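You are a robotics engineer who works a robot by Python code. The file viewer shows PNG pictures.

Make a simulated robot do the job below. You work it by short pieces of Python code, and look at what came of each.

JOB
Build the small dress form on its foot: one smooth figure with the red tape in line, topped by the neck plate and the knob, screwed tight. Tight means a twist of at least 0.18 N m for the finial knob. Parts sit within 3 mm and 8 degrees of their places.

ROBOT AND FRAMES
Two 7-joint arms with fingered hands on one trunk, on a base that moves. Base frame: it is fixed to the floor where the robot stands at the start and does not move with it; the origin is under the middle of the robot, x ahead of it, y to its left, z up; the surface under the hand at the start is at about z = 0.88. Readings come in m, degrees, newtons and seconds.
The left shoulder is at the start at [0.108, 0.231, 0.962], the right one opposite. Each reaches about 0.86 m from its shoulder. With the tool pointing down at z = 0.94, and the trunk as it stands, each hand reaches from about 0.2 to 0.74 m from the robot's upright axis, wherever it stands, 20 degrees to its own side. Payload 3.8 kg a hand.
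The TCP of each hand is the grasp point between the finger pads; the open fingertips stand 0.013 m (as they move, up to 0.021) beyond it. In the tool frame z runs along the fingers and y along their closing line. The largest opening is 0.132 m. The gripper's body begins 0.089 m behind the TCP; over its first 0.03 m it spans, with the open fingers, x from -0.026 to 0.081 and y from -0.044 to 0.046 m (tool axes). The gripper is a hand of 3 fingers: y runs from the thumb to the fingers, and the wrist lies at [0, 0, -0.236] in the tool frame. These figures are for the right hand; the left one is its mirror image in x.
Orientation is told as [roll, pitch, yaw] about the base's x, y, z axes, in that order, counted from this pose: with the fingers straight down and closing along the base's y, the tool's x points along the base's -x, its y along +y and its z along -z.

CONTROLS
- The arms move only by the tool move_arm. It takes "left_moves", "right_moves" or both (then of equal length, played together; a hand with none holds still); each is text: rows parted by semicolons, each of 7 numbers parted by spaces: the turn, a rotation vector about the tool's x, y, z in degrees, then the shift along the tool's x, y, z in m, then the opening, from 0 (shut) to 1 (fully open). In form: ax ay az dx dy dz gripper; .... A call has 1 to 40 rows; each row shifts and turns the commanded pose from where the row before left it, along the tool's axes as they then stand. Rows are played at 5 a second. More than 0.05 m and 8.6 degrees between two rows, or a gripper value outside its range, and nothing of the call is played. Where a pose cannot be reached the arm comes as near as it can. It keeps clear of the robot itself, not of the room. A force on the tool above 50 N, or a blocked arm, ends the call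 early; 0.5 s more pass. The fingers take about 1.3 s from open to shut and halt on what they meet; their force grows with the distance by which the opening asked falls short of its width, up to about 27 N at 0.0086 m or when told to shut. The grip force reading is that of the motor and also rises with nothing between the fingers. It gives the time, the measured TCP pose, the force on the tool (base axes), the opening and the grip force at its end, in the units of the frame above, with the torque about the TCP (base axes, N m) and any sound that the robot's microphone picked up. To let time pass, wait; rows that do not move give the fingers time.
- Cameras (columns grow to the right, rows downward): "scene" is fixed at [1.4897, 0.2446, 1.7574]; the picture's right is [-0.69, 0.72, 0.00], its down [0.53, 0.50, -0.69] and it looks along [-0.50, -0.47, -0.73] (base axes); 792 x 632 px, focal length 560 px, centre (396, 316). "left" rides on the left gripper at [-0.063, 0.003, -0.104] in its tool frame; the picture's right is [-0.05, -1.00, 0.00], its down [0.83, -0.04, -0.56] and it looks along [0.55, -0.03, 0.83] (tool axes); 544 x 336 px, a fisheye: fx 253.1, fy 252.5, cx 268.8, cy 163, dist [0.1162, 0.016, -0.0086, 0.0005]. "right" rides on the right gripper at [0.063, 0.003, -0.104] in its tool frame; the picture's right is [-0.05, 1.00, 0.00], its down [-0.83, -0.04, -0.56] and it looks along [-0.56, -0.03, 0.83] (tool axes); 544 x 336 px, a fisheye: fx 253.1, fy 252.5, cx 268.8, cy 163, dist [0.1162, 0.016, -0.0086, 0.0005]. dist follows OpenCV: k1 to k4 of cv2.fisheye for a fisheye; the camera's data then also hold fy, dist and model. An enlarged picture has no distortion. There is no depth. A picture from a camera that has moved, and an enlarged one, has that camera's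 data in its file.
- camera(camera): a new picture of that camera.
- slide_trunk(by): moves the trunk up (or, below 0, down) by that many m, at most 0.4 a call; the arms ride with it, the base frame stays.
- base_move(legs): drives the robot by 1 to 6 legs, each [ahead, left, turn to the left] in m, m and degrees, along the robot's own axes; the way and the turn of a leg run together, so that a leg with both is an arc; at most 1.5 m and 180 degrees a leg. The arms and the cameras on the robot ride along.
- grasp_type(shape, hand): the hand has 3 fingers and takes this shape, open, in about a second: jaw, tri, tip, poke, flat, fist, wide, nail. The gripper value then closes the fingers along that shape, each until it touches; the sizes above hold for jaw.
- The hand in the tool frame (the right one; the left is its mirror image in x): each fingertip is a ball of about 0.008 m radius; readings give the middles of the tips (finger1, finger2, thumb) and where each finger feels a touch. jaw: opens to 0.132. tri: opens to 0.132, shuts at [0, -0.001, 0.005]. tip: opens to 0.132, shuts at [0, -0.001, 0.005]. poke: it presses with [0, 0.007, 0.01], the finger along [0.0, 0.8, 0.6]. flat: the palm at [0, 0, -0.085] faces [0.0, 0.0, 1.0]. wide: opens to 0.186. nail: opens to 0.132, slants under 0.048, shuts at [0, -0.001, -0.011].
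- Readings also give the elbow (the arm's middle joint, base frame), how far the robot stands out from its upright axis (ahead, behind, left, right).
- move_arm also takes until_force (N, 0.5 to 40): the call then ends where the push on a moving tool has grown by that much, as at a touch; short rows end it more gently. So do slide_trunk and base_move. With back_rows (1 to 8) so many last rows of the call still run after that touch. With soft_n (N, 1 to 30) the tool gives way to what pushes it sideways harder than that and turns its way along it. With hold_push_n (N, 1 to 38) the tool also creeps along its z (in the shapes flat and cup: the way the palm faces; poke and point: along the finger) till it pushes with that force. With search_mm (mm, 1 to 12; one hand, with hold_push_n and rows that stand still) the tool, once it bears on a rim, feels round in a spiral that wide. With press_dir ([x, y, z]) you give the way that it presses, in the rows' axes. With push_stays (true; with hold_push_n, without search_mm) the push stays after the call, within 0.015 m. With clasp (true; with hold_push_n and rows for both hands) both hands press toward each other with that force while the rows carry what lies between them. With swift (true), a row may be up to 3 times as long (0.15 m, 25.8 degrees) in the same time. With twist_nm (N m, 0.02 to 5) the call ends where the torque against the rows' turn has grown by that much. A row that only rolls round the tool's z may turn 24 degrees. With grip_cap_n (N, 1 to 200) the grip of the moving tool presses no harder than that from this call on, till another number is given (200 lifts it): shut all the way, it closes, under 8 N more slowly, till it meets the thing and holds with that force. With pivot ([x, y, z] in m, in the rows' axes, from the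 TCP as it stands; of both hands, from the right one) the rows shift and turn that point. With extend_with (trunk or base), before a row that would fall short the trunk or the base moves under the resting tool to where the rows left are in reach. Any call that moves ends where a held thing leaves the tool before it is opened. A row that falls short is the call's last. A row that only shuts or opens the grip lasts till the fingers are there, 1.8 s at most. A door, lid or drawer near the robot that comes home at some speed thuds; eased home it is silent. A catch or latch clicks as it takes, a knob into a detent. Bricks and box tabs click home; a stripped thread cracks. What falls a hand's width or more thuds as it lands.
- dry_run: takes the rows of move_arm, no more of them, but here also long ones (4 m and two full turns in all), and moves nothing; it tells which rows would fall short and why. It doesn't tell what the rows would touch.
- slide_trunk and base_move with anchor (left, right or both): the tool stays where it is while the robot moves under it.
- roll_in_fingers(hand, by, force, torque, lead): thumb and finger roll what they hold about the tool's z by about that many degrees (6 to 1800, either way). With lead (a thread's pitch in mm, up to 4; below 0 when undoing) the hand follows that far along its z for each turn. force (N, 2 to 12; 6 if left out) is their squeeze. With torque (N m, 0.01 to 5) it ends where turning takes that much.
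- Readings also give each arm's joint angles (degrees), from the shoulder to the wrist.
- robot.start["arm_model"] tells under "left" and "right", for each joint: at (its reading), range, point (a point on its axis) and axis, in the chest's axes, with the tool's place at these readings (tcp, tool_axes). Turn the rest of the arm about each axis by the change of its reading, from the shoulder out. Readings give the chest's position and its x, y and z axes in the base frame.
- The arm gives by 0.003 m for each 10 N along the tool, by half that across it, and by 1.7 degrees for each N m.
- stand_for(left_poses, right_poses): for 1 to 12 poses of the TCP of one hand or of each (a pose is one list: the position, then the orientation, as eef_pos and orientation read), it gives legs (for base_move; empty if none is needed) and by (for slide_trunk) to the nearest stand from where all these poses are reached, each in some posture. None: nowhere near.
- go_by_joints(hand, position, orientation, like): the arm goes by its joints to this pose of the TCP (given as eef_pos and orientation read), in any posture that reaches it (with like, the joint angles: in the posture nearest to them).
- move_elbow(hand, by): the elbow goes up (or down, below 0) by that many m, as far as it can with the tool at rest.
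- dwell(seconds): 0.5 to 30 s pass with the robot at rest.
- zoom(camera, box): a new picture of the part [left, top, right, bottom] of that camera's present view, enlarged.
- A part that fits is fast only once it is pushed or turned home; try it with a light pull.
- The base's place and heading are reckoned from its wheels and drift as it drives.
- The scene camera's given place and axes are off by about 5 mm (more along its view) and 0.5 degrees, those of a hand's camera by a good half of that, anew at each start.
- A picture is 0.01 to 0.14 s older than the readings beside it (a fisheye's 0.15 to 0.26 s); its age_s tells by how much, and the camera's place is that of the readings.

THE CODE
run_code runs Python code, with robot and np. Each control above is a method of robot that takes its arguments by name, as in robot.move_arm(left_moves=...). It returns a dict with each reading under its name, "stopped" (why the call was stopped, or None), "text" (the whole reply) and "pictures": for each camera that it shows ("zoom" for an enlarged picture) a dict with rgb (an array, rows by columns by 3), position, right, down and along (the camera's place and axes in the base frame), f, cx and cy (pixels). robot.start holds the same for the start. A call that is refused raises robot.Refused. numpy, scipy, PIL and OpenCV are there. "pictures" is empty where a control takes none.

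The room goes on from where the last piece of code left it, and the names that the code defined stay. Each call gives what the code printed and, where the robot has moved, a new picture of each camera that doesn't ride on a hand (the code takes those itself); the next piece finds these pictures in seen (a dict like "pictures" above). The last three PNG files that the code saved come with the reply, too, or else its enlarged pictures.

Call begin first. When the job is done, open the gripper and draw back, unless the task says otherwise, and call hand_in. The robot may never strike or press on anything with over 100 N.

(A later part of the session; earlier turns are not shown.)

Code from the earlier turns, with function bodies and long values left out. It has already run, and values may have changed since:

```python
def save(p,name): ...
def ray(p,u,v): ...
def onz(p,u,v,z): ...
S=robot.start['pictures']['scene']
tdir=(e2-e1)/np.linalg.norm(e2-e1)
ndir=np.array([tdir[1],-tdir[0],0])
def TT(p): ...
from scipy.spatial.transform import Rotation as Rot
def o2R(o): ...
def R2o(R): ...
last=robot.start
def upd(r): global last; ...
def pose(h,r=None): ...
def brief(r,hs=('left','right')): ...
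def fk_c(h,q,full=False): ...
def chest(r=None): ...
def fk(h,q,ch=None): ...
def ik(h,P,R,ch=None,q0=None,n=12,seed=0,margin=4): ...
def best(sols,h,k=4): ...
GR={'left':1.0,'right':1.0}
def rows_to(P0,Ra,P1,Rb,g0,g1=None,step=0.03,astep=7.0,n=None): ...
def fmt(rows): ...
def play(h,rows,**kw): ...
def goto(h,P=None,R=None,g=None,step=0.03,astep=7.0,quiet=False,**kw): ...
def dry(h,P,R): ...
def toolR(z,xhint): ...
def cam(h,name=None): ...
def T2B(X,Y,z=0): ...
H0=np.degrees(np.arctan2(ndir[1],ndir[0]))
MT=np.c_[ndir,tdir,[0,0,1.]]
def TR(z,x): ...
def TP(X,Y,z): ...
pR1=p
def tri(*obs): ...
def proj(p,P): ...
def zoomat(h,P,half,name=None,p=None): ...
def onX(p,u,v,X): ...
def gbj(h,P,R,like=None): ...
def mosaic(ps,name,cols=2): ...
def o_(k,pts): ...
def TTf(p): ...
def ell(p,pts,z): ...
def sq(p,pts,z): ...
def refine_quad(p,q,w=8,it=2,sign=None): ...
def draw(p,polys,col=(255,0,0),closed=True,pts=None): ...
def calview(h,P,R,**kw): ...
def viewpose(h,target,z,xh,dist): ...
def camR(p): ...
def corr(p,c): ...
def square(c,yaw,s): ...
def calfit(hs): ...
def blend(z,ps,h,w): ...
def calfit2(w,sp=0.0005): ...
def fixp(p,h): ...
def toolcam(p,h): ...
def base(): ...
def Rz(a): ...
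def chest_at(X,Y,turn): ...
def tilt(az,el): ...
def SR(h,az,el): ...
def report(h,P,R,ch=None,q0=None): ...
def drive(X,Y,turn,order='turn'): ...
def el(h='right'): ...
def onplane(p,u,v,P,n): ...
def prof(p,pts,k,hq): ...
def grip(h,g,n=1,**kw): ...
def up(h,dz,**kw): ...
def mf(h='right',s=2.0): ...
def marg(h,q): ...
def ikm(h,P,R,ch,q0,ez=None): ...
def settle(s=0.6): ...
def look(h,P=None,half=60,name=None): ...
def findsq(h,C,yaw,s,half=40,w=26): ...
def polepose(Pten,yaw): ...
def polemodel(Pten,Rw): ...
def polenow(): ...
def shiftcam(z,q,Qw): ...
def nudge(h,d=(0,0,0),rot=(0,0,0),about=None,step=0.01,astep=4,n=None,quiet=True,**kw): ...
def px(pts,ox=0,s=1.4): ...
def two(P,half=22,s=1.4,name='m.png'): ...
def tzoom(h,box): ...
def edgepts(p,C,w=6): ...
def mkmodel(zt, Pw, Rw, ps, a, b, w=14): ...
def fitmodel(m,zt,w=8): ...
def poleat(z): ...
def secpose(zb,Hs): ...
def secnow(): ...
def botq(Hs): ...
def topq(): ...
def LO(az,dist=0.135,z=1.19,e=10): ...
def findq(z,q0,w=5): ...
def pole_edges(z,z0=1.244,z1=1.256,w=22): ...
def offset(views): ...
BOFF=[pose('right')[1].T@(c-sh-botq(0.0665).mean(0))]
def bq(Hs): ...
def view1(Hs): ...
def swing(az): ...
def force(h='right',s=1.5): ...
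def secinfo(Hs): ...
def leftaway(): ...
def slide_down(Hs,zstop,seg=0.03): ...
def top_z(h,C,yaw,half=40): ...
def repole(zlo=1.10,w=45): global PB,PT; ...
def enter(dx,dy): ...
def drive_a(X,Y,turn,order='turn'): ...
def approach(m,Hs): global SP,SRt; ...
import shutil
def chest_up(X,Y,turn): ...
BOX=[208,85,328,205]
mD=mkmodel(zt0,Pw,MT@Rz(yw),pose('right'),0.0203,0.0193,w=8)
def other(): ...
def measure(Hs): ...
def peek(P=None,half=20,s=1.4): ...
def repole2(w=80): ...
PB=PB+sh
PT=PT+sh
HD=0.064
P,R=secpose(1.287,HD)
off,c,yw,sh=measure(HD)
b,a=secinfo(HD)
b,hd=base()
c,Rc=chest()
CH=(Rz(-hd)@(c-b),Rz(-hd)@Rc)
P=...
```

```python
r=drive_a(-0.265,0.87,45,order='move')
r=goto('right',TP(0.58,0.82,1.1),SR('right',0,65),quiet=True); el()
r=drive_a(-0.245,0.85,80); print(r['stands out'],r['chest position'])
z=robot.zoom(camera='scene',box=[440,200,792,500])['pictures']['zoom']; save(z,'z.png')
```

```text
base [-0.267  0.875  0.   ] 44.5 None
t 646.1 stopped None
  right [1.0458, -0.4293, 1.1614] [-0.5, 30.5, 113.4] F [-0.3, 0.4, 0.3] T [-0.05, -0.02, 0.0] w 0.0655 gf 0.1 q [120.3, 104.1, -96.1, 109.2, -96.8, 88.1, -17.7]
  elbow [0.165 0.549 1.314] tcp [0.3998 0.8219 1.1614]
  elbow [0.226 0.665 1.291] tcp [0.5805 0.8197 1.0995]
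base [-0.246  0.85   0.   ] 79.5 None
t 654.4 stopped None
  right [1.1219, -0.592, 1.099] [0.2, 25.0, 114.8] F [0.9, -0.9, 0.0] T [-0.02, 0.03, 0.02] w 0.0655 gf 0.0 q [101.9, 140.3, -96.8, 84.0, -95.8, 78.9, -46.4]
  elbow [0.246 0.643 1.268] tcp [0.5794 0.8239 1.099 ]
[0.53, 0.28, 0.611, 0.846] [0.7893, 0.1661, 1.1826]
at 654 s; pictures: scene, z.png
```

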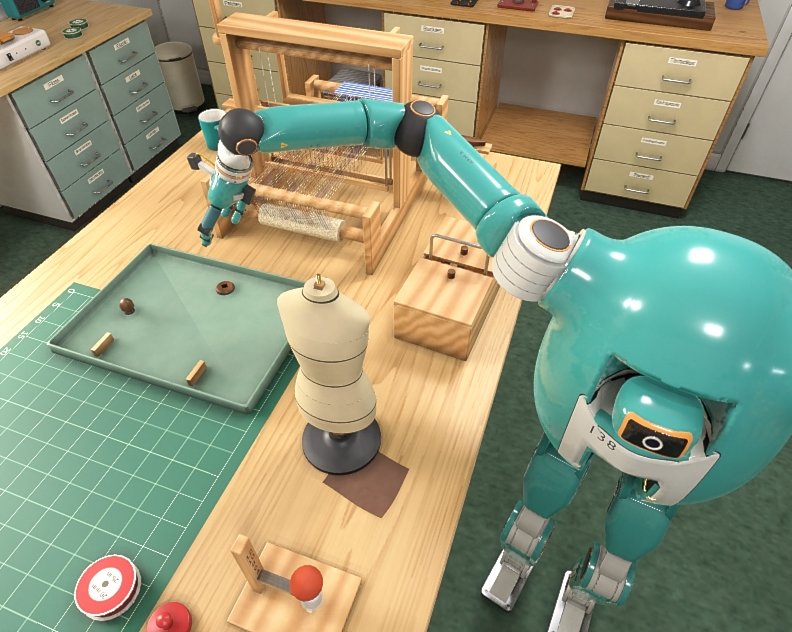

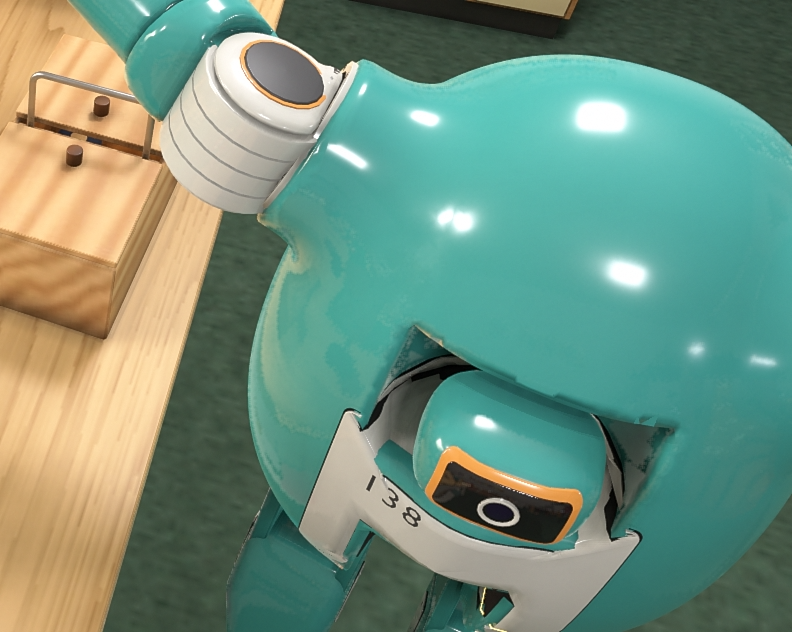

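```python
for u,v in [(260,300),(247,390),(258,460),(280,500),(228,600)]: print([TT(onplane(z,u,v,TP(0,Y,0),tdir)) for Y in (0.75,0.85)])
print('edge',TT(onz(z,150,465,0.88)))
b,hd=base(); v=Rz(-hd)@(ndir*0.03)
r=upd(robot.base_move(legs=[[float(v[0]),float(v[1]),0]])); print(r['stopped'],TT(base()[0]),base()[1]-H0); el()
print(dry('right',TP(0.75,0.91,0.99),SR('right',5,35)))
```

```text
[array([-0.058,  0.75 ,  0.94 ]), array([-0.055,  0.85 ,  1.048])]
[array([-0.07 ,  0.75 ,  0.807]), array([-0.065,  0.85 ,  0.933])]
[array([-0.101,  0.75 ,  0.698]), array([-0.092,  0.85 ,  0.838])]
[array([-0.136,  0.75 ,  0.637]), array([-0.122,  0.85 ,  0.786])]
[array([-0.12 ,  0.75 ,  0.395]), array([-0.108,  0.85 ,  0.576])]
edge [-0.001  0.916  0.88 ]
None [-0.211  0.85   0.   ] 79.48144260130553
  elbow [0.281 0.643 1.27 ] tcp [0.6108 0.8246 1.0981]
every row is in reach
right fingertips at the last pose, as now bent (base frame): [[1.24, -0.741, 0.998], [1.234, -0.729, 0.978], [1.309, -0.694, 0.989]]
at 656 s; pictures: scene
```

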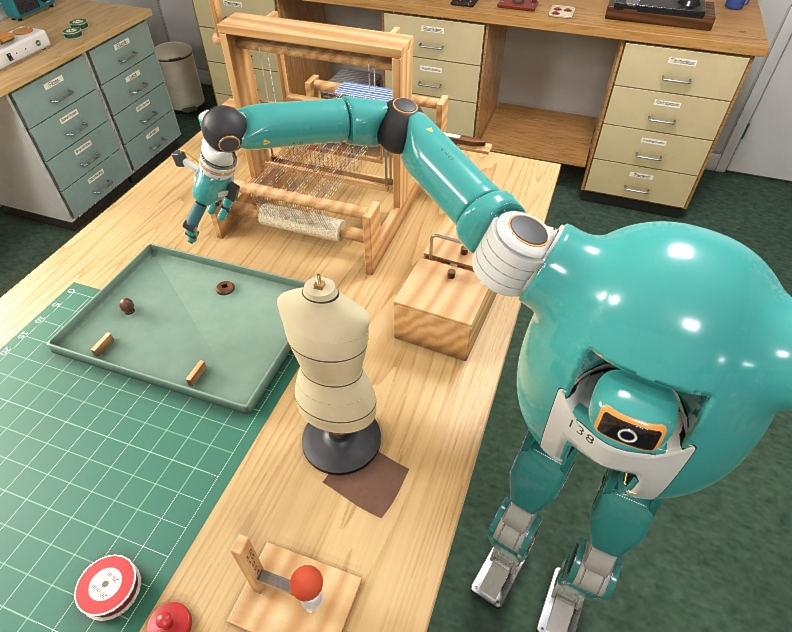

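```python
r=goto('right',TP(0.69,0.9,0.975),SR('right',5,22),quiet=True); el()
K0=TP(0.797,0.917,0.905)
k1=look('right',K0,30)
r=goto('right',TP(0.765,0.91,0.975),SR('right',5,42),quiet=True); el()
k2=look('right',K0,35); mosaic([k1,k2],'m.png')
```

```text
elbow [0.317 0.824 1.314] tcp [0.6905 0.898  0.9759]
  elbow [0.321 0.867 1.287] tcp [0.7522 0.9098 0.9754]
at 664 s; pictures: scene, m.png
```

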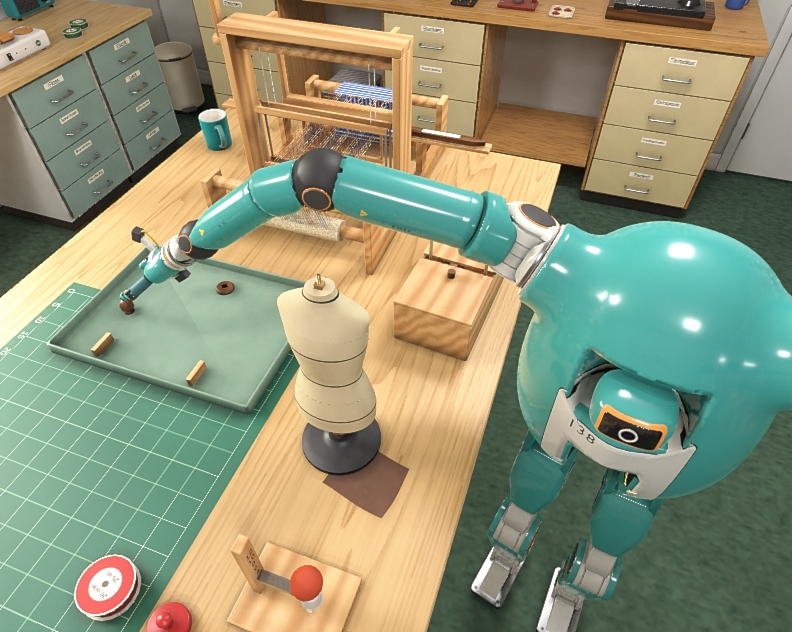

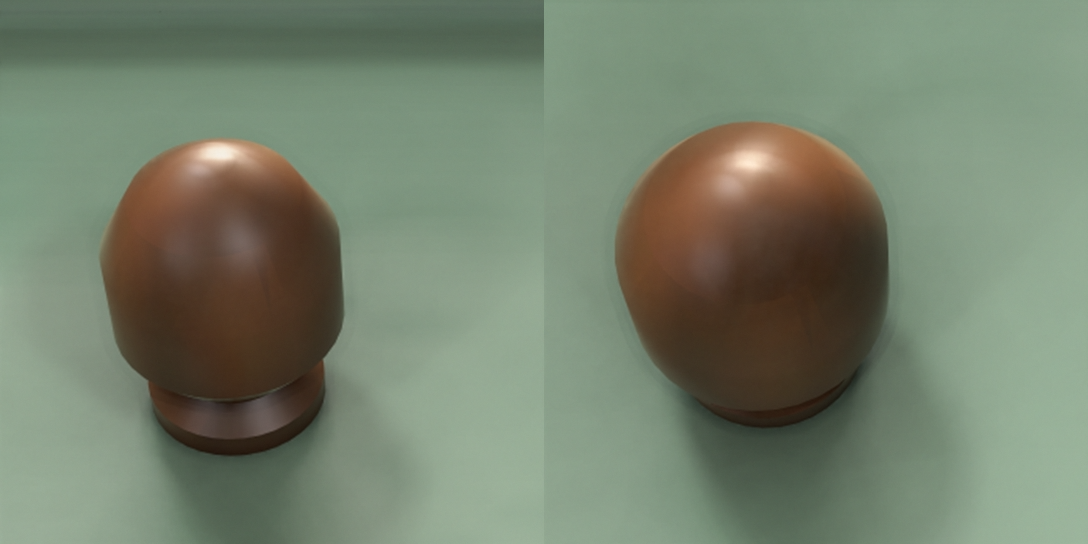

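```python
print(r['text'][:400]); brief(last,('right',)); print(last['chest position'])
def cen(p,a,b,z): return (onz(p,*a,z)+onz(p,*b,z))/2,np.linalg.norm(onz(p,*a,z)-onz(p,*b,z))
Kb,d=cen(k1,(153,408),(325,393),0.8835); print('base',TTf(Kb).round(4),d)
for n,a,b in [('band top',(100,258),(340,236)),('band bottom',(116,340),(344,315)),('apex',(218,152),(218,152))]:
    n_=MT@[np.cos(.1),np.sin(.1),0]; A=onplane(k1,*a,Kb,n_);B=onplane(k1,*b,Kb,n_); print(n,TTf((A+B)/2).round(4),np.linalg.norm(A-B).round(4))
x,e=tri((k1,225,287),(k2,755-544,275)); print('mid',TTf(x).round(4),e)
print(TTf(onz(k1,237,455,0.8835)).round(4),TTf(onz(k2,768-544,427,0.8835)).round(4))
```

```text
t: 662.9
left_eef_pos: [1.1853, 0.4917, 1.2393]
left_orientation: [-1.1, 80.0, 112.8]
left_wrist_force: [0.1, 0.7, -0.6]
left_ft_torque: [0.0, 0.03, -0.01]
left_grip_width: 0.132
left_gripper_force: 0.0
left_shape: jaw
left_fingertips: [[-0.0116, 0.0732, 0.0047], [0.0129, 0.0739, 0.0047], [-0.0004, -0.0758, 0.0038]]
left_joint angles: [62.4, 96.5, -46.9, 95.8, -2.2, 63.8, 10.0]
left_elbow: [0.7951
t 663.6 stopped None
  right [1.2712, -0.7141, 0.9752] [0.1, 51.3, 119.5] F [-0.4, -0.2, 0.3] T [0.0, 0.01, 0.02] w 0.0655 gf 0.1 q [-66.3, 129.4, -17.1, 61.2, 37.3, 0.1, -117.0]
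[0.8, 0.1368, 1.1827]
base [0.7985 0.9241 0.8835] 0.021837734667020735
band top [0.7985 0.9241 0.9089] 0.0281
band bottom [0.7985 0.9241 0.8961] 0.028
apex [0.7986 0.9229 0.9225] 0.0
mid [0.7984 0.9242 0.9027] [0.0002, 0.0002]
[0.7893 0.9234 0.8835] [0.7886 0.9238 0.8835]
at 664 s; pictures: none, as the robot has not moved
```

```python
KN=TP(0.7985,0.9241,0.9025)
def jpath(h,qa,qb,n=8):
    for s in np.linspace(0,1,n):
        q=np.array(qa)+(np.array(qb)-np.array(qa))*s; P,R,pts=fk(h,q); print('   el',TT(pts[3]),'wr',TT(pts[5]),'tcp',TT(P))
for e in (25,32):
    Rg=SR('right',3,e); print(e,dry('right',KN+[0,0,0.004],Rg)[:300])
q0=np.array(last['right_joint angles'])
P1=TP(0.72,0.84,1.03);R1=SR('right',0,35); print(dry('right',P1,R1)[:200])
qa=report('right',P1,R1); 
qb=report('right',P1,R1,q0=[75,110,-120,60,-100,25,-20]); jpath('right',qa,qb)
```

```text
25 right hand would fall short: row 1, 2 (row 1: joint 1 at its end (1 is at the shoulder); short by 0.041 m and 7.0 degrees; another posture of the arm reaches the last pose; with extend_with the robot looks for a place from which the rows are in reach)
right fingertips at the last pose, as now bent (
32 right hand would fall short: row 1, 2 (row 1: joint 1 at its end (1 is at the shoulder); short by 0.041 m and 3.0 degrees; another posture of the arm reaches the last pose; with extend_with the robot looks for a place from which the rows are in reach)
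right fingertips at the last pose, as now bent (
every row is in reach
right fingertips at the last pose, as now bent (base frame): [[1.162, -0.74, 1.037], [1.157, -0.728, 1.018], [1.235, -0.699, 1.028]]
 err 0.0 0.0 [-26. 132. -55.  83.   5. -10. -88.] sh [0.023 0.799 1.183] el [0.295 0.838 1.355] wr [0.526 0.84  1.166]
 err 0.0 0.0 [  75.  128. -113.   83. -130.   31.    3.] sh [0.025 0.829 1.192] el [0.3   0.703 1.305] wr [0.526 0.84  1.166]
   el [0.295 0.838 1.355] wr [0.526 0.84  1.166] tcp [0.72 0.84 1.03]
   el [0.29  0.814 1.365] wr [0.528 0.834 1.185] tcp [0.712 0.855 1.038]
   el [0.287 0.788 1.369] wr [0.529 0.827 1.197] tcp [0.702 0.856 1.039]
   el [0.287 0.764 1.366] wr [0.53  0.82  1.201] tcp [0.694 0.848 1.034]
   el [0.288 0.741 1.357] wr [0.53  0.816 1.198] tcp [0.691 0.838 1.027]
   el [0.29  0.723 1.343] wr [0.53  0.817 1.189] tcp [0.695 0.829 1.021]
   el [0.295 0.71  1.325] wr [0.529 0.825 1.178] tcp [0.705 0.828 1.021]
   el [0.3   0.703 1.305] wr [0.526 0.84  1.166] tcp [0.72 0.84 1.03]
at 664 s; pictures: scene
```

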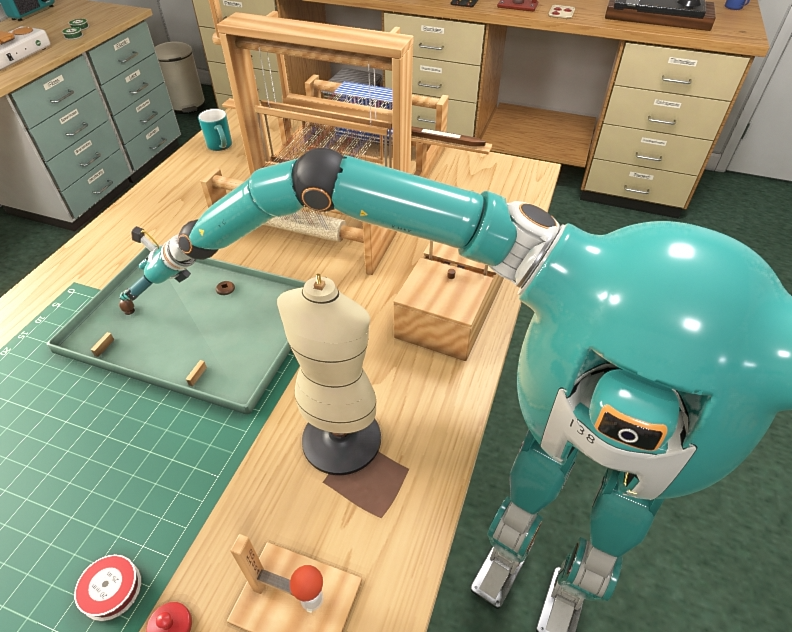

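```python
r=goto('right',P1,R1); el()
qb=report('right',P1,R1,q0=[85,125,-110,83,-115,40,-15]); jpath('right',last['right_joint angles'],qb,5)
r=gbj('right',P1,R1,qb); el()
for e in (25,32):
    Rg=SR('right',8,e); print(e,dry('right',KN+[0,0,0.05],Rg)[:300])
```

```text
t 664.9 stopped None
  right [1.1957, -0.7127, 1.0297] [0.2, 54.4, 114.6] F [-0.1, -0.2, 0.0] T [0.02, 0.02, -0.02] w 0.0655 gf 0.0 q [-17.4, 129.5, -57.4, 82.2, 30.0, -11.0, -119.3]
  elbow [0.294 0.814 1.358] tcp [0.7198 0.8412 1.0297]
 err 0.0 0.0 [  85.  128. -119.   83. -131.   34.   -1.] sh [0.024 0.826 1.198] el [0.302 0.69  1.293] wr [0.527 0.84  1.166]
   el [0.298 0.811 1.355] wr [0.528 0.84  1.166] tcp [0.72  0.84  1.029]
   el [0.292 0.772 1.364] wr [0.531 0.83  1.194] tcp [0.704 0.88  1.042]
   el [0.29  0.733 1.354] wr [0.531 0.819 1.2  ] tcp [0.685 0.871 1.028]
   el [0.294 0.704 1.329] wr [0.53  0.819 1.187] tcp [0.689 0.844 1.014]
   el [0.302 0.69  1.293] wr [0.527 0.84  1.166] tcp [0.72 0.84 1.03]
t 669.2 stopped None
  right [1.1945, -0.7126, 1.0339] [-1.8, 55.2, 112.9] F [0.0, -0.2, 0.4] T [0.0, 0.02, -0.01] w 0.0655 gf 0.1 q [79.7, 128.3, -115.7, 83.4, -130.3, 32.2, 1.7]
  elbow [0.299 0.694 1.299] tcp [0.7192 0.8402 1.0339]
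25 every row is in reach
right fingertips at the last pose, as now bent (base frame): [[1.274, -0.781, 0.961], [1.268, -0.773, 0.939], [1.34, -0.732, 0.95]]
32 every row is in reach
right fingertips at the last pose, as now bent (base frame): [[1.274, -0.782, 0.96], [1.267, -0.771, 0.94], [1.34, -0.731, 0.95]]
at 669 s; pictures: scene
```

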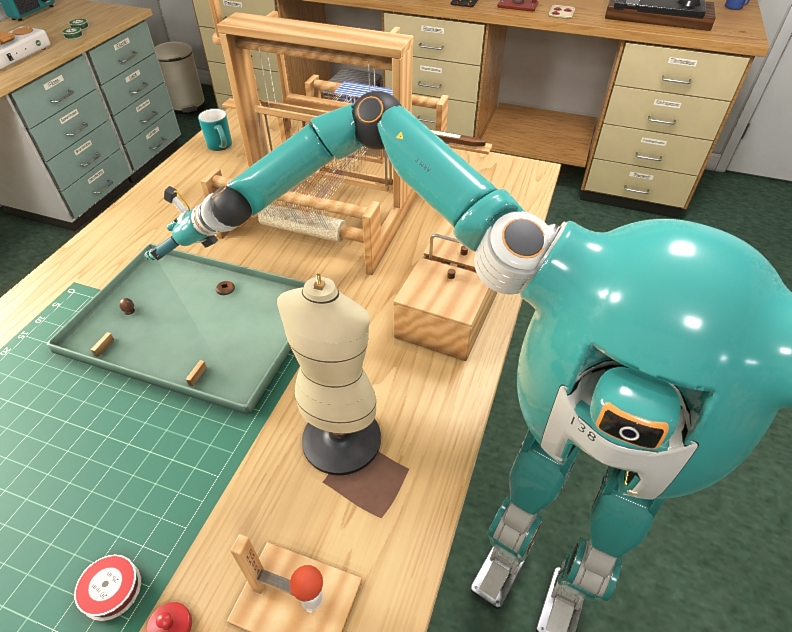

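```python
ims=[]
for shp in ('tri','tip','nail'):
    r=upd(robot.grasp_type(shape=shp,hand='right')); GR['right']=1.0
    for g in (0.4,0.2):
        r=play('right',[[0,0,0,0,0,0,g]]); GR['right']=g; settle(); print(shp,g,last['right_grip_width'],last['right_fingertips'])
    ims.append(look('right'))
mosaic(ims,'m.png',3)
```

```text
tri 0.4 0.0528 [[0.0123, 0.035, 0.0053], [-0.0122, 0.0338, 0.0052], [-0.0004, -0.0356, 0.004]]
tri 0.2 0.0257 [[0.012, 0.0207, 0.0064], [-0.0118, 0.0222, 0.0058], [0.0004, -0.0223, 0.0042]]
tip 0.4 0.053 [[0.012, 0.0338, 0.0051], [-0.0124, 0.0339, 0.0045], [-0.0001, -0.0356, 0.0043]]
tip 0.2 0.0264 [[0.0121, 0.0204, 0.0047], [-0.012, 0.0209, 0.0056], [-0.0003, -0.0224, 0.0036]]
nail 0.4 0.0531 [[0.0122, 0.034, -0.0068], [-0.0111, 0.0344, -0.0075], [0.0, -0.0356, -0.0082]]
nail 0.2 0.0253 [[0.0119, 0.0212, -0.0109], [-0.0123, 0.0207, -0.0113], [0.0004, -0.0219, -0.0117]]
at 688 s; pictures: scene, m.png
```

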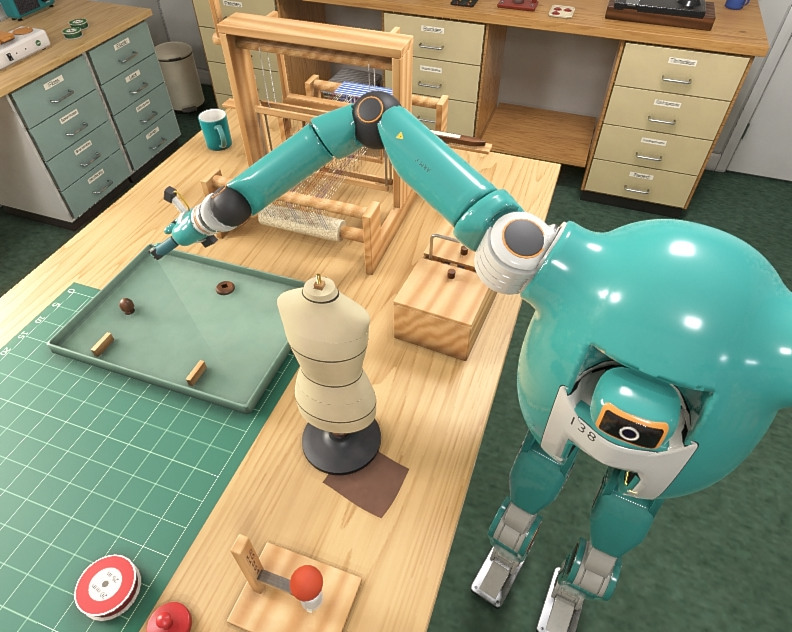

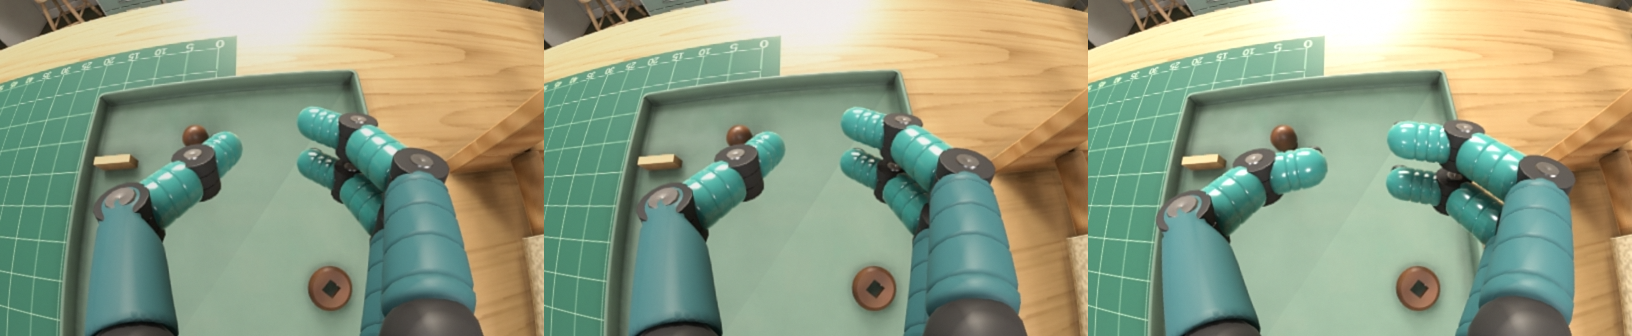

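```python
r=upd(robot.grasp_type(shape='jaw',hand='right')); GR['right']=1.0
Rg=SR('right',8,33); Pg=TP(0.7985,0.9241,0.9055)-Rg[:,2]*0.005-Rg[:,1]*0.0015
r=goto('right',Pg+[0,0,0.05]-0.01*ndir,Rg,g=0.36,step=0.02); el()
print(dry('right',Pg,Rg)[:200])
r=goto('right',Pg+[0,0,0.012],Rg,step=0.008,until_force=3); settle(); el()
k=look('right',KN,70,'z.png'); zs=zoomat('scene',TP(0.783,0.907,0.92),35,'z2.png')
```

```text
t 691.7 stopped None
  right [1.297, -0.7395, 0.9579] [-0.8, 57.1, 121.7] F [-0.1, -0.6, -0.1] T [-0.02, -0.03, -0.01] w 0.0474 gf 0.1 q [63.3, 101.4, -121.4, 55.0, -134.4, 10.4, 23.1]
  elbow [0.346 0.819 1.239] tcp [0.7861 0.9224 0.9579]
every row is in reach
right fingertips at the last pose, as now bent (base frame): [[1.283, -0.77, 0.916], [1.276, -0.759, 0.896], [1.333, -0.729, 0.906]]
t 693.8 stopped None
  right [1.3039, -0.7436, 0.9206] [-0.1, 57.1, 122.5] F [-0.3, 0.0, 1.0] T [-0.02, 0.0, 0.01] w 0.0474 gf 0.0 q [52.8, 94.5, -116.3, 47.2, -139.0, 7.9, 32.2]
  elbow [0.348 0.837 1.203] tcp [0.7926 0.9269 0.9207]
at 695 s; pictures: scene, z.png, z2.png
```

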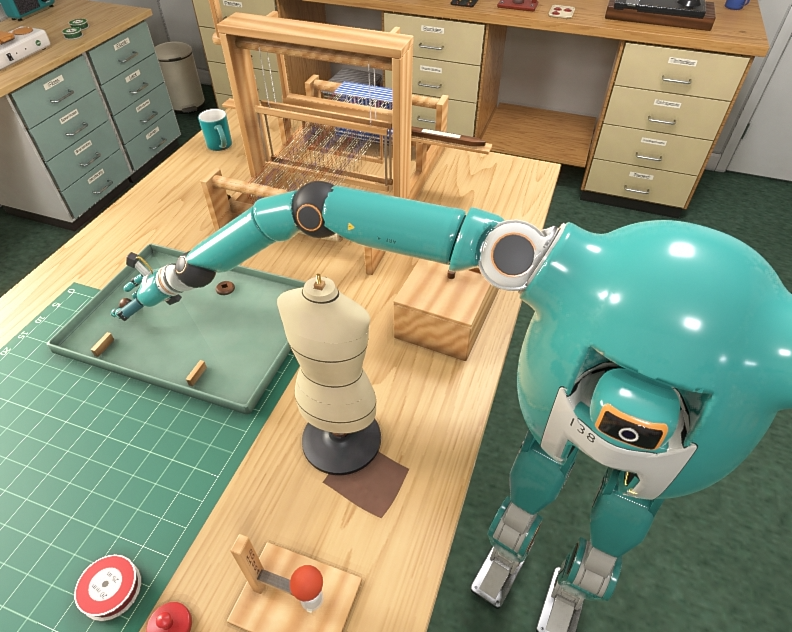

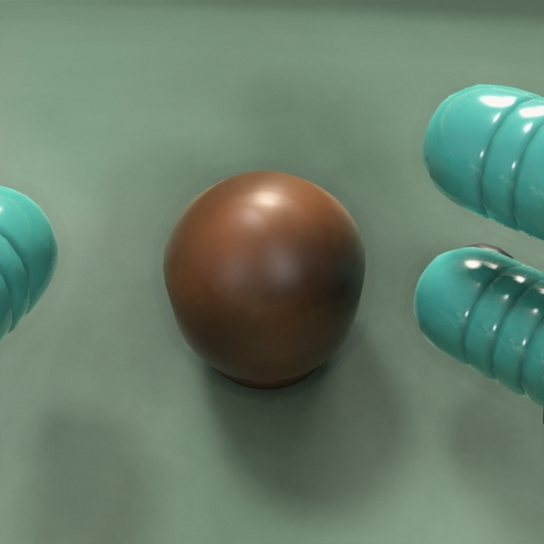

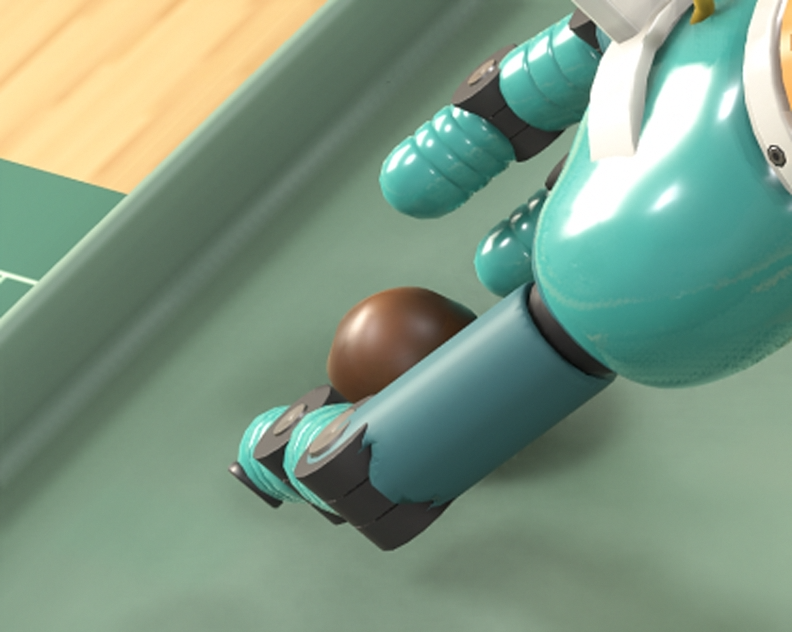

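```python
Kc=onz(k,265,272,0.904); print(TTf(Kc).round(4))
Kc[2]=0.9058
Pg=Kc-Rg[:,2]*0.005-Rg[:,1]*0.0015
r=goto('right',Pg,Rg,step=0.003,until_force=3); settle(); el()
a=look('right',KN,70)
r=grip('right',0.0,grip_cap_n=6,n=3)
b=look('right',KN,70); mosaic([a,b],'m.png'); zs=zoomat('scene',TP(0.783,0.907,0.92),35,'z2.png')
```

```text
[0.7985 0.9249 0.904 ]
t 697.1 stopped None
  right [1.3031, -0.7456, 0.9064] [-0.1, 57.1, 122.4] F [-0.2, 0.2, 0.6] T [-0.01, -0.04, -0.03] w 0.0474 gf 0.0 q [48.4, 92.6, -113.0, 44.8, -141.0, 7.3, 34.7]
  elbow [0.351 0.839 1.189] tcp [0.7942 0.9256 0.9064]
t 700.2 stopped None
  right [1.3034, -0.7455, 0.9065] [-0.1, 57.1, 122.4] F [-0.7, 0.5, -0.3] T [0.0, -0.01, -0.01] w 0.024 gf 4.3 q [48.5, 92.6, -113.0, 44.8, -140.9, 7.3, 34.7]
  tips [[0.0118, 0.0201, 0.0045], [-0.0129, 0.0198, 0.005], [-0.0004, -0.0195, 0.0031]] {'right_touch': [[0.0085, 0.015, 0.0043], [-0.009, 0.014, 0.0065], [-0.0007, -0.0116, 0.0042]]}
at 701 s; pictures: scene, m.png, z2.png
```

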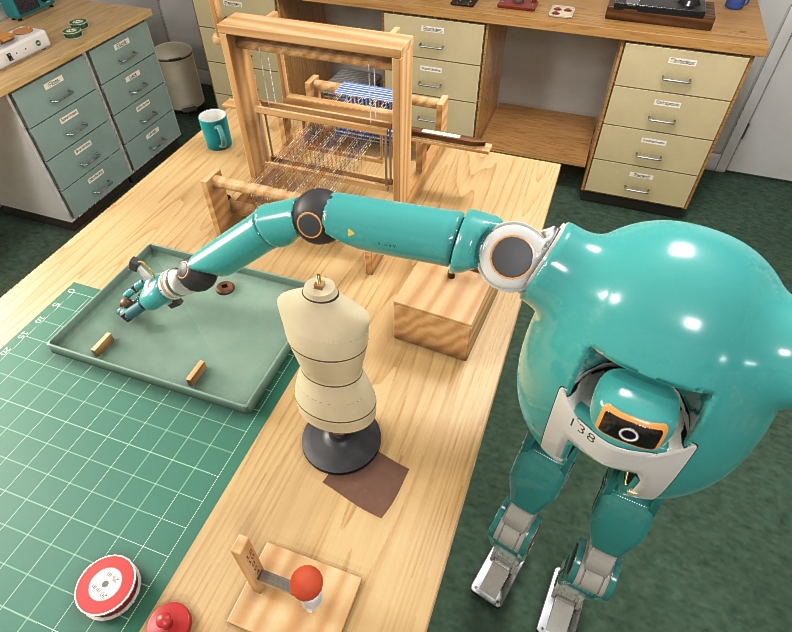

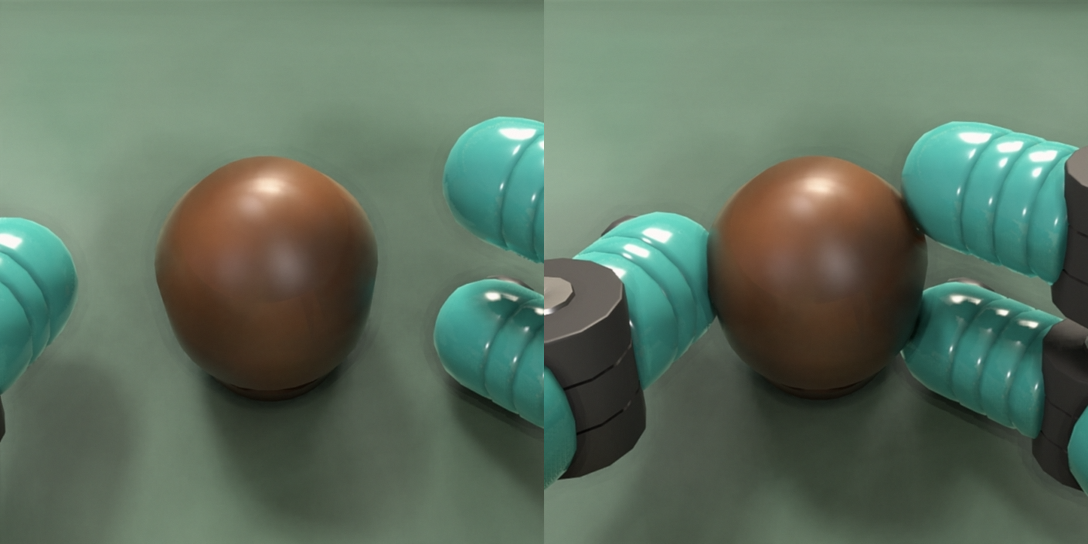

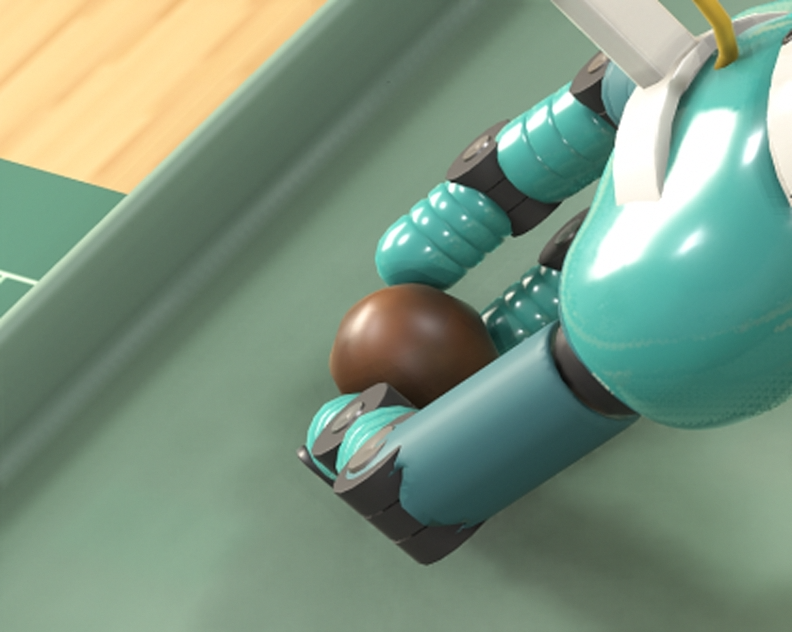

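```python
z0=pose('right')[0][2]
r=up('right',0.03,step=0.006); a=look('right',pose('right')[0],70)
R2_=SR('right',25,33); print(dry('right',TP(0.55,0.89,0.94),R2_)[:250])
r=goto('right',TP(0.67,0.9,0.945),SR('right',16,33),step=0.02); el()
r=goto('right',TP(0.55,0.89,0.94),R2_,step=0.02); el()
b=look('right',pose('right')[0],70); mosaic([a,b],'m.png'); print(z0,last.get('right_touch'))
```

```text
t 702.7 stopped None
  right [1.3031, -0.7475, 0.9376] [-0.2, 57.1, 122.4] F [0.3, -0.1, -0.4] T [-0.01, 0.0, 0.02] w 0.0232 gf 5.7 q [58.3, 96.3, -121.7, 48.2, -132.3, 7.3, 25.5]
every row is in reach
right fingertips at the last pose, as now bent (base frame): [[1.166, -0.559, 0.949], [1.155, -0.55, 0.929], [1.185, -0.524, 0.939]]
t 709.3 stopped None
  right [1.2301, -0.6408, 0.9443] [0.4, 56.8, 131.1] F [-0.2, -0.4, 0.0] T [-0.03, 0.01, -0.01] w 0.0232 gf 6.1 q [-43.5, 68.9, 36.4, 91.4, -151.4, 42.5, -22.3]
  elbow [0.29  0.621 1.137] tcp [0.6685 0.9023 0.9443]
t 710.9 stopped None
  right [1.1697, -0.5377, 0.9418] [-0.2, 57.3, 138.7] F [-0.1, -0.7, 0.4] T [-0.01, 0.0, 0.0] w 0.0231 gf 6.0 q [-46.1, 45.7, 45.8, 118.3, -155.2, 50.2, -37.4]
  elbow [0.204 0.556 1.068] tcp [0.5497 0.8899 0.9418]
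0.9065 [[0.007, 0.0152, 0.0042], [-0.0101, 0.0137, 0.0065], [-0.0008, -0.0123, 0.0042]]
at 712 s; pictures: scene, m.png
```

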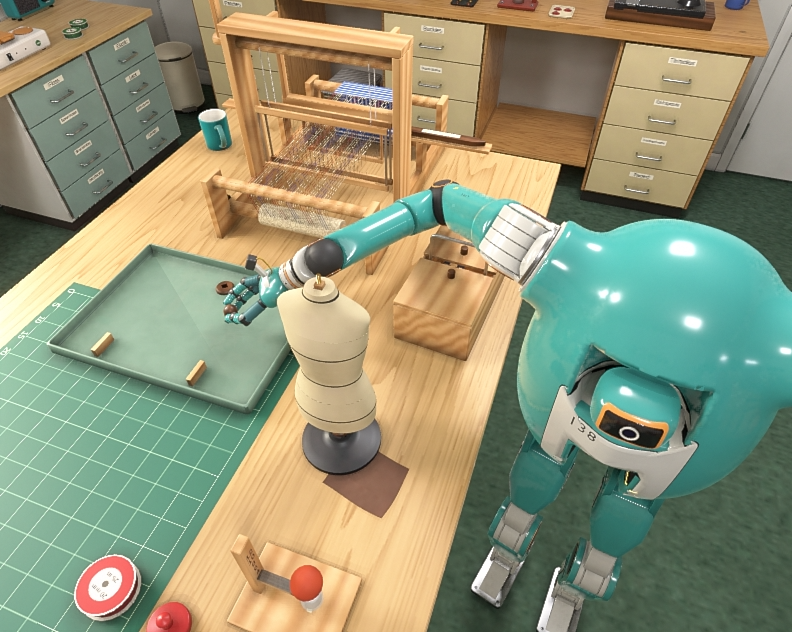

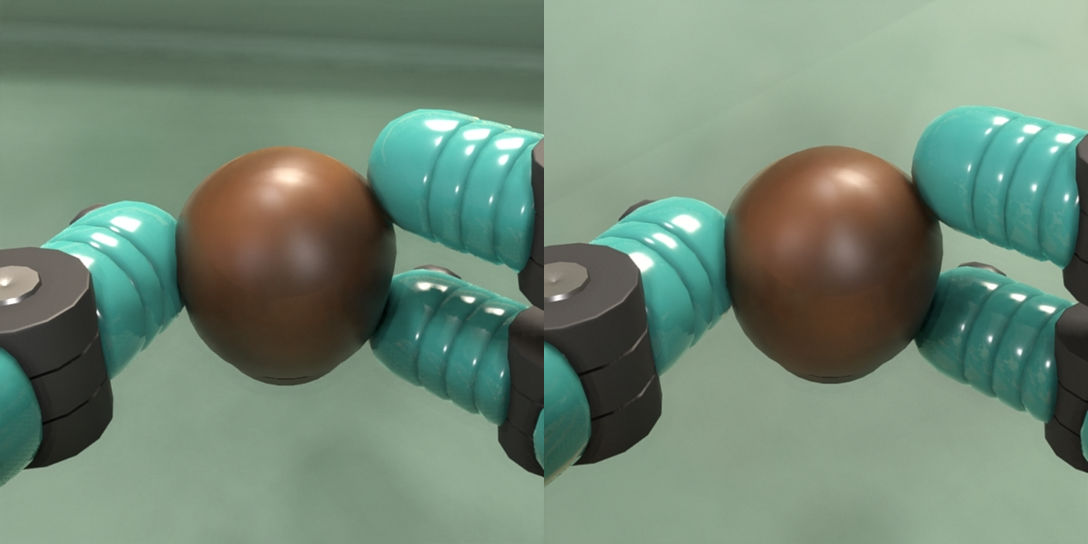

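```python
z=robot.zoom(camera='scene',box=[340,160,540,320])['pictures']['zoom']; save(z,'z.png')
P,R,pts=fk('right',last['right_joint angles']); print([TT(p) for p in pts])
print('handle',[TT(onX(S,u,v,X)) for u,v,X in [(433,236,0.215),(489,249,0.085)]], TT(tri((S,433,237),(pR1,179,188))[0]),TT(tri((S,489,250),(pR1,170,115))[0]))
q=np.array(last['right_joint angles'])
for ez in (1.1,1.15,1.2,1.25,1.3):
    q,er,pts=ikm('right',P,R,chest(),q,ez=ez); print(ez,round(er,3),q.round(0),TT(pts[3]))
```

```text
[array([-0.043,  0.817,  1.183]), array([0.02 , 0.791, 1.191]), array([0.069, 0.715, 1.155]), array([0.206, 0.556, 1.068]), array([0.275, 0.628, 1.061]), array([0.369, 0.806, 1.07 ]), array([0.411, 0.826, 1.04 ])]
handle [array([0.215, 0.557, 0.982]), array([0.085, 0.59 , 1.006])] [0.198 0.625 1.037] [0.072 0.644 1.044]
1.1 0.001 [ -48.   47.   45.  118. -155.   49.  -35.] [0.21  0.554 1.079]
1.15 0.001 [ -54.   53.   43.  118. -158.   46.  -24.] [0.225 0.55  1.12 ]
1.2 0.001 [ -61.   59.   42.  117. -162.   43.  -12.] [0.238 0.553 1.16 ]
1.25 0.002 [ -64.   62.   41.  117. -163.   42.   -8.] [0.245 0.557 1.178]
1.3 0.002 [ -65.   63.   42.  117. -163.   41.   -6.] [0.247 0.559 1.185]
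at 712 s; pictures: z.png
```

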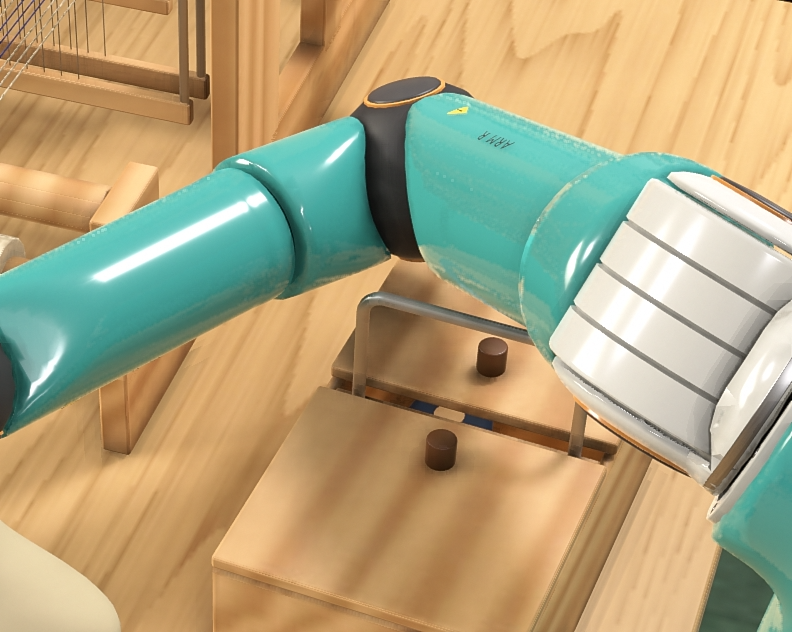

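```python
r=upd(robot.move_elbow(hand='right',by=0.07)); brief(r,('right',)); el()
for i in range(4):
    r=up('right',0.035,quiet=True); el()
    if r['stopped']: break
brief(r,('right',))
P1=TP(0.66,0.86,1.1);R1=SR('right',15,33)
qb=report('right',P1,R1,q0=[95,135,-105,95,-120,45,-20]); jpath('right',last['right_joint angles'],qb,9)
```

```text
t 712.4 stopped None
  right [1.1698, -0.538, 0.9413] [-0.1, 57.3, 138.8] F [-0.5, 0.5, -0.3] T [0.02, 0.03, 0.01] w 0.0231 gf 5.8 q [-56.7, 55.5, 42.2, 117.7, -160.4, 44.5, -19.1]
  elbow [0.231 0.549 1.136] tcp [0.55   0.8899 0.9413]
  elbow [0.228 0.546 1.132] tcp [0.551  0.8902 0.9767]
  elbow [0.222 0.549 1.121] tcp [0.5504 0.8906 1.0113]
  elbow [0.226 0.555 1.107] tcp [0.5515 0.8914 1.0473]
  elbow [0.235 0.562 1.106] tcp [0.5514 0.8914 1.081 ]
t 717.0 stopped None
  right [1.1718, -0.5386, 1.081] [-0.2, 57.2, 138.8] F [-0.8, 1.1, -0.1] T [0.0, 0.02, -0.01] w 0.0231 gf 6.6 q [-47.5, 52.5, 68.7, 122.5, -134.7, 67.3, -47.0]
 err 0.0 0.0 [  74.  143. -102.  100. -126.   27.  -15.] sh [0.024 0.825 1.195] el [0.248 0.635 1.333] wr [0.469 0.809 1.229]
   el [0.234 0.562 1.106] wr [0.37  0.806 1.21 ] tcp [0.551 0.889 1.082]
   el [0.291 0.638 1.096] wr [0.363 0.919 1.17 ] tcp [0.496 1.053 1.029]
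   el [0.328 0.711 1.116] wr [0.333 1.008 1.153] tcp [0.428 1.166 1.004]
   el [0.346 0.767 1.162] wr [0.31  1.063 1.149] tcp [0.389 1.224 0.995]
   el [0.347 0.795 1.221] wr [0.313 1.086 1.158] tcp [0.402 1.238 1.001]
   el [0.334 0.792 1.28 ] wr [0.345 1.074 1.181] tcp [0.463 1.212 1.031]
   el [0.312 0.758 1.326] wr [0.395 1.023 1.216] tcp [0.548 1.139 1.078]
   el [0.282 0.701 1.347] wr [0.443 0.93  1.242] tcp [0.624 1.015 1.115]
   el [0.248 0.635 1.333] wr [0.469 0.809 1.229] tcp [0.66 0.86 1.1 ]
at 717 s; pictures: scene
```

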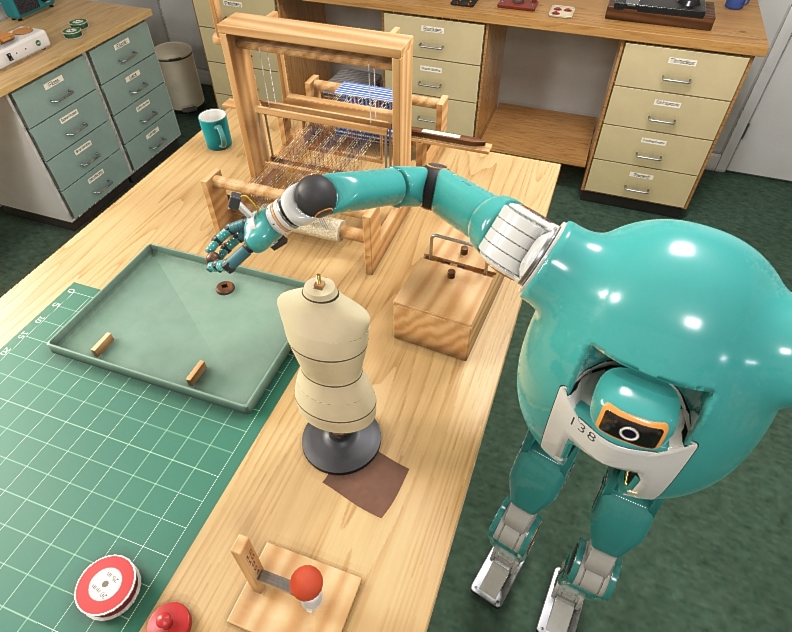

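```python
r=upd(robot.move_elbow(hand='right',by=0.08)); brief(r,('right',)); el()
P0,Ra=pose('right'); P1=TP(0.78,0.9,1.06);R1=SR('right',8,33)
rv=Rot.from_matrix(Ra.T@R1).as_rotvec()
for s in np.linspace(0,1,8)[1:]:
    r=goto('right',P0+(P1-P0)*s,Ra@Rot.from_rotvec(rv*s).as_matrix(),quiet=True); el(); print(r['right_joint angles'])
    if r['stopped']: break
    if r['right_elbow'][2]<1.17: r=upd(robot.move_elbow(hand='right',by=0.04)); print('raised'); el()
```

```text
t 718.2 stopped None
  right [1.1722, -0.5384, 1.0814] [-0.2, 57.2, 138.7] F [0.5, 0.0, 0.2] T [0.01, -0.03, 0.0] w 0.0231 gf 6.0 q [-64.3, 58.0, 69.0, 122.2, -134.1, 55.6, -34.1]
  elbow [0.23  0.545 1.182] tcp [0.5514 0.8919 1.0814]
  elbow [0.246 0.563 1.155] tcp [0.5819 0.8917 1.0794]
[-55.2, 59.1, 66.5, 115.7, -134.8, 59.3, -39.8]
raised
  elbow [0.243 0.556 1.18 ] tcp [0.5821 0.8918 1.0792]
  elbow [0.266 0.583 1.154] tcp [0.6175 0.8951 1.0755]
[-51.9, 63.0, 63.7, 108.0, -135.9, 58.7, -39.8]
raised
  elbow [0.265 0.58  1.181] tcp [0.6173 0.8949 1.076 ]
  elbow [0.28  0.604 1.154] tcp [0.6481 0.8961 1.0708]
[-48.4, 66.6, 60.9, 100.4, -136.3, 58.2, -40.7]
raised
  elbow [0.283 0.598 1.194] tcp [0.6485 0.8952 1.0718]
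  elbow [0.295 0.618 1.17 ] tcp [0.6827 0.8976 1.0668]
[-48.4, 71.6, 57.5, 92.1, -136.0, 53.5, -38.1]
raised
  elbow [0.294 0.621 1.204] tcp [0.6828 0.8979 1.0671]
  elbow [0.307 0.643 1.188] tcp [0.7148 0.8969 1.0674]
[-47.9, 77.6, 53.3, 82.5, -133.3, 49.9, -37.3]
  elbow [0.322 0.671 1.194] tcp [0.7467 0.898  1.0631]
[-42.8, 82.5, 46.2, 72.4, -130.9, 46.5, -37.9]
  elbow [0.333 0.706 1.197] tcp [0.7805 0.8999 1.0592]
[-33.3, 88.1, 33.6, 59.8, -126.4, 41.7, -39.5]
at 728 s; pictures: scene
```

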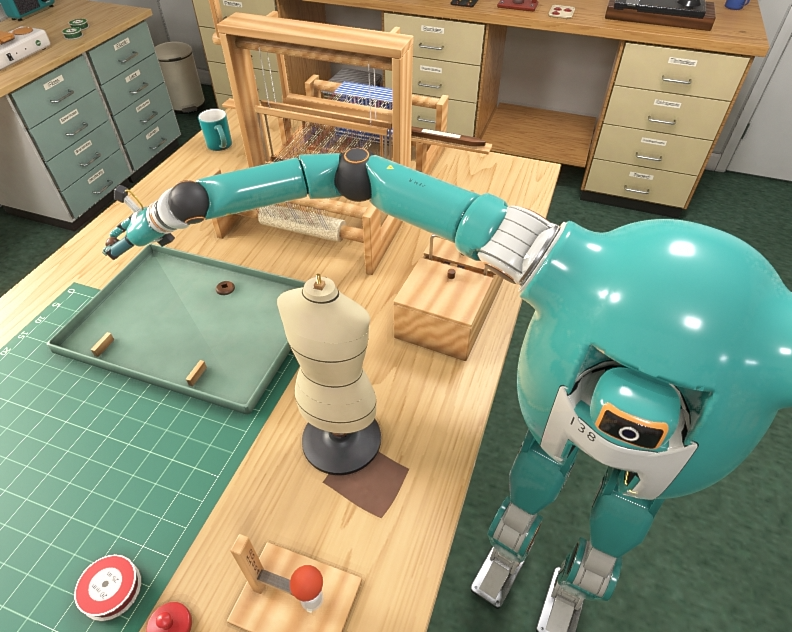

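```python
P,R=pose('right')
qb=report('right',P,R,q0=[75,105,-105,60,-115,35,-20]); jpath('right',last['right_joint angles'],qb,9)
```

```text
err 0.0 0.0 [  73.  116. -111.   63. -108.   21.  -21.] sh [0.025 0.824 1.195] el [0.327 0.755 1.288] wr [0.584 0.872 1.187]
   el [0.334 0.706 1.197] wr [0.584 0.87  1.186] tcp [0.781 0.899 1.059]
   el [0.342 0.738 1.197] wr [0.575 0.922 1.165] tcp [0.766 0.968 1.032]
   el [0.346 0.765 1.205] wr [0.566 0.961 1.156] tcp [0.752 1.019 1.022]
   el [0.347 0.785 1.219] wr [0.561 0.985 1.158] tcp [0.745 1.049 1.026]
   el [0.345 0.796 1.237] wr [0.56  0.992 1.168] tcp [0.747 1.057 1.038]
   el [0.342 0.797 1.256] wr [0.564 0.982 1.18 ] tcp [0.755 1.043 1.054]
   el [0.337 0.79  1.273] wr [0.571 0.957 1.19 ] tcp [0.766 1.01  1.067]
   el [0.332 0.775 1.284] wr [0.579 0.919 1.194] tcp [0.776 0.96  1.071]
   el [0.327 0.755 1.288] wr [0.584 0.872 1.187] tcp [0.781 0.9   1.059]
at 728 s; pictures: none, as the robot has not moved
```

```python
r=gbj('right',P,R,qb); el()
def stepto(P1,R1,seg=0.04,zmin=1.14,**kw):
    P0,Ra=pose('right'); rv=Rot.from_matrix(Ra.T@R1).as_rotvec(); n=max(1,int(np.ceil(max(np.linalg.norm(P1-P0)/seg,np.degrees(np.linalg.norm(rv))/15))))
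    for s in np.linspace(0,1,n+1)[1:]:
        r=goto('right',P0+(P1-P0)*s,Ra@Rot.from_rotvec(rv*s).as_matrix(),quiet=True,**kw); e=TT(np.array(r['right_elbow'])); print(TT(pose('right')[0]),e,np.round(r['right_joint angles']))
        if r['stopped'] or e[2]<zmin or (e[1]>0.88) or r['right_joint angles'][0]<15: print('HALT'); return False
    return True
ok=stepto(TP(0.66,0.88,1.07),SR('right',8,33))
look('right',pose('right')[0],70,'z.png');
```

```text
t 733.3 stopped None
  right [1.2729, -0.7443, 1.069] [-2.9, 57.8, 119.8] F [-0.1, 0.4, -0.3] T [-0.02, -0.02, 0.03] w 0.0224 gf 5.7 q [68.5, 116.9, -106.7, 63.0, -105.8, 19.7, -22.2]
  elbow [0.325 0.751 1.292] tcp [0.7805 0.8985 1.069 ]
[0.75  0.894 1.069] [0.314 0.724 1.307] [  69.  123. -105.   75. -120.   23.   -8.]
[0.72  0.89  1.068] [0.298 0.705 1.318] [  69.  128. -104.   84. -129.   28.   -2.]
[0.69  0.884 1.071] [0.287 0.683 1.323] [  72.  132. -104.   93. -133.   33.    0.]
[0.66  0.879 1.07 ] [0.269 0.663 1.327] [  72.  137. -103.  102. -138.   36.    4.]
at 739 s; pictures: scene, z.png
```

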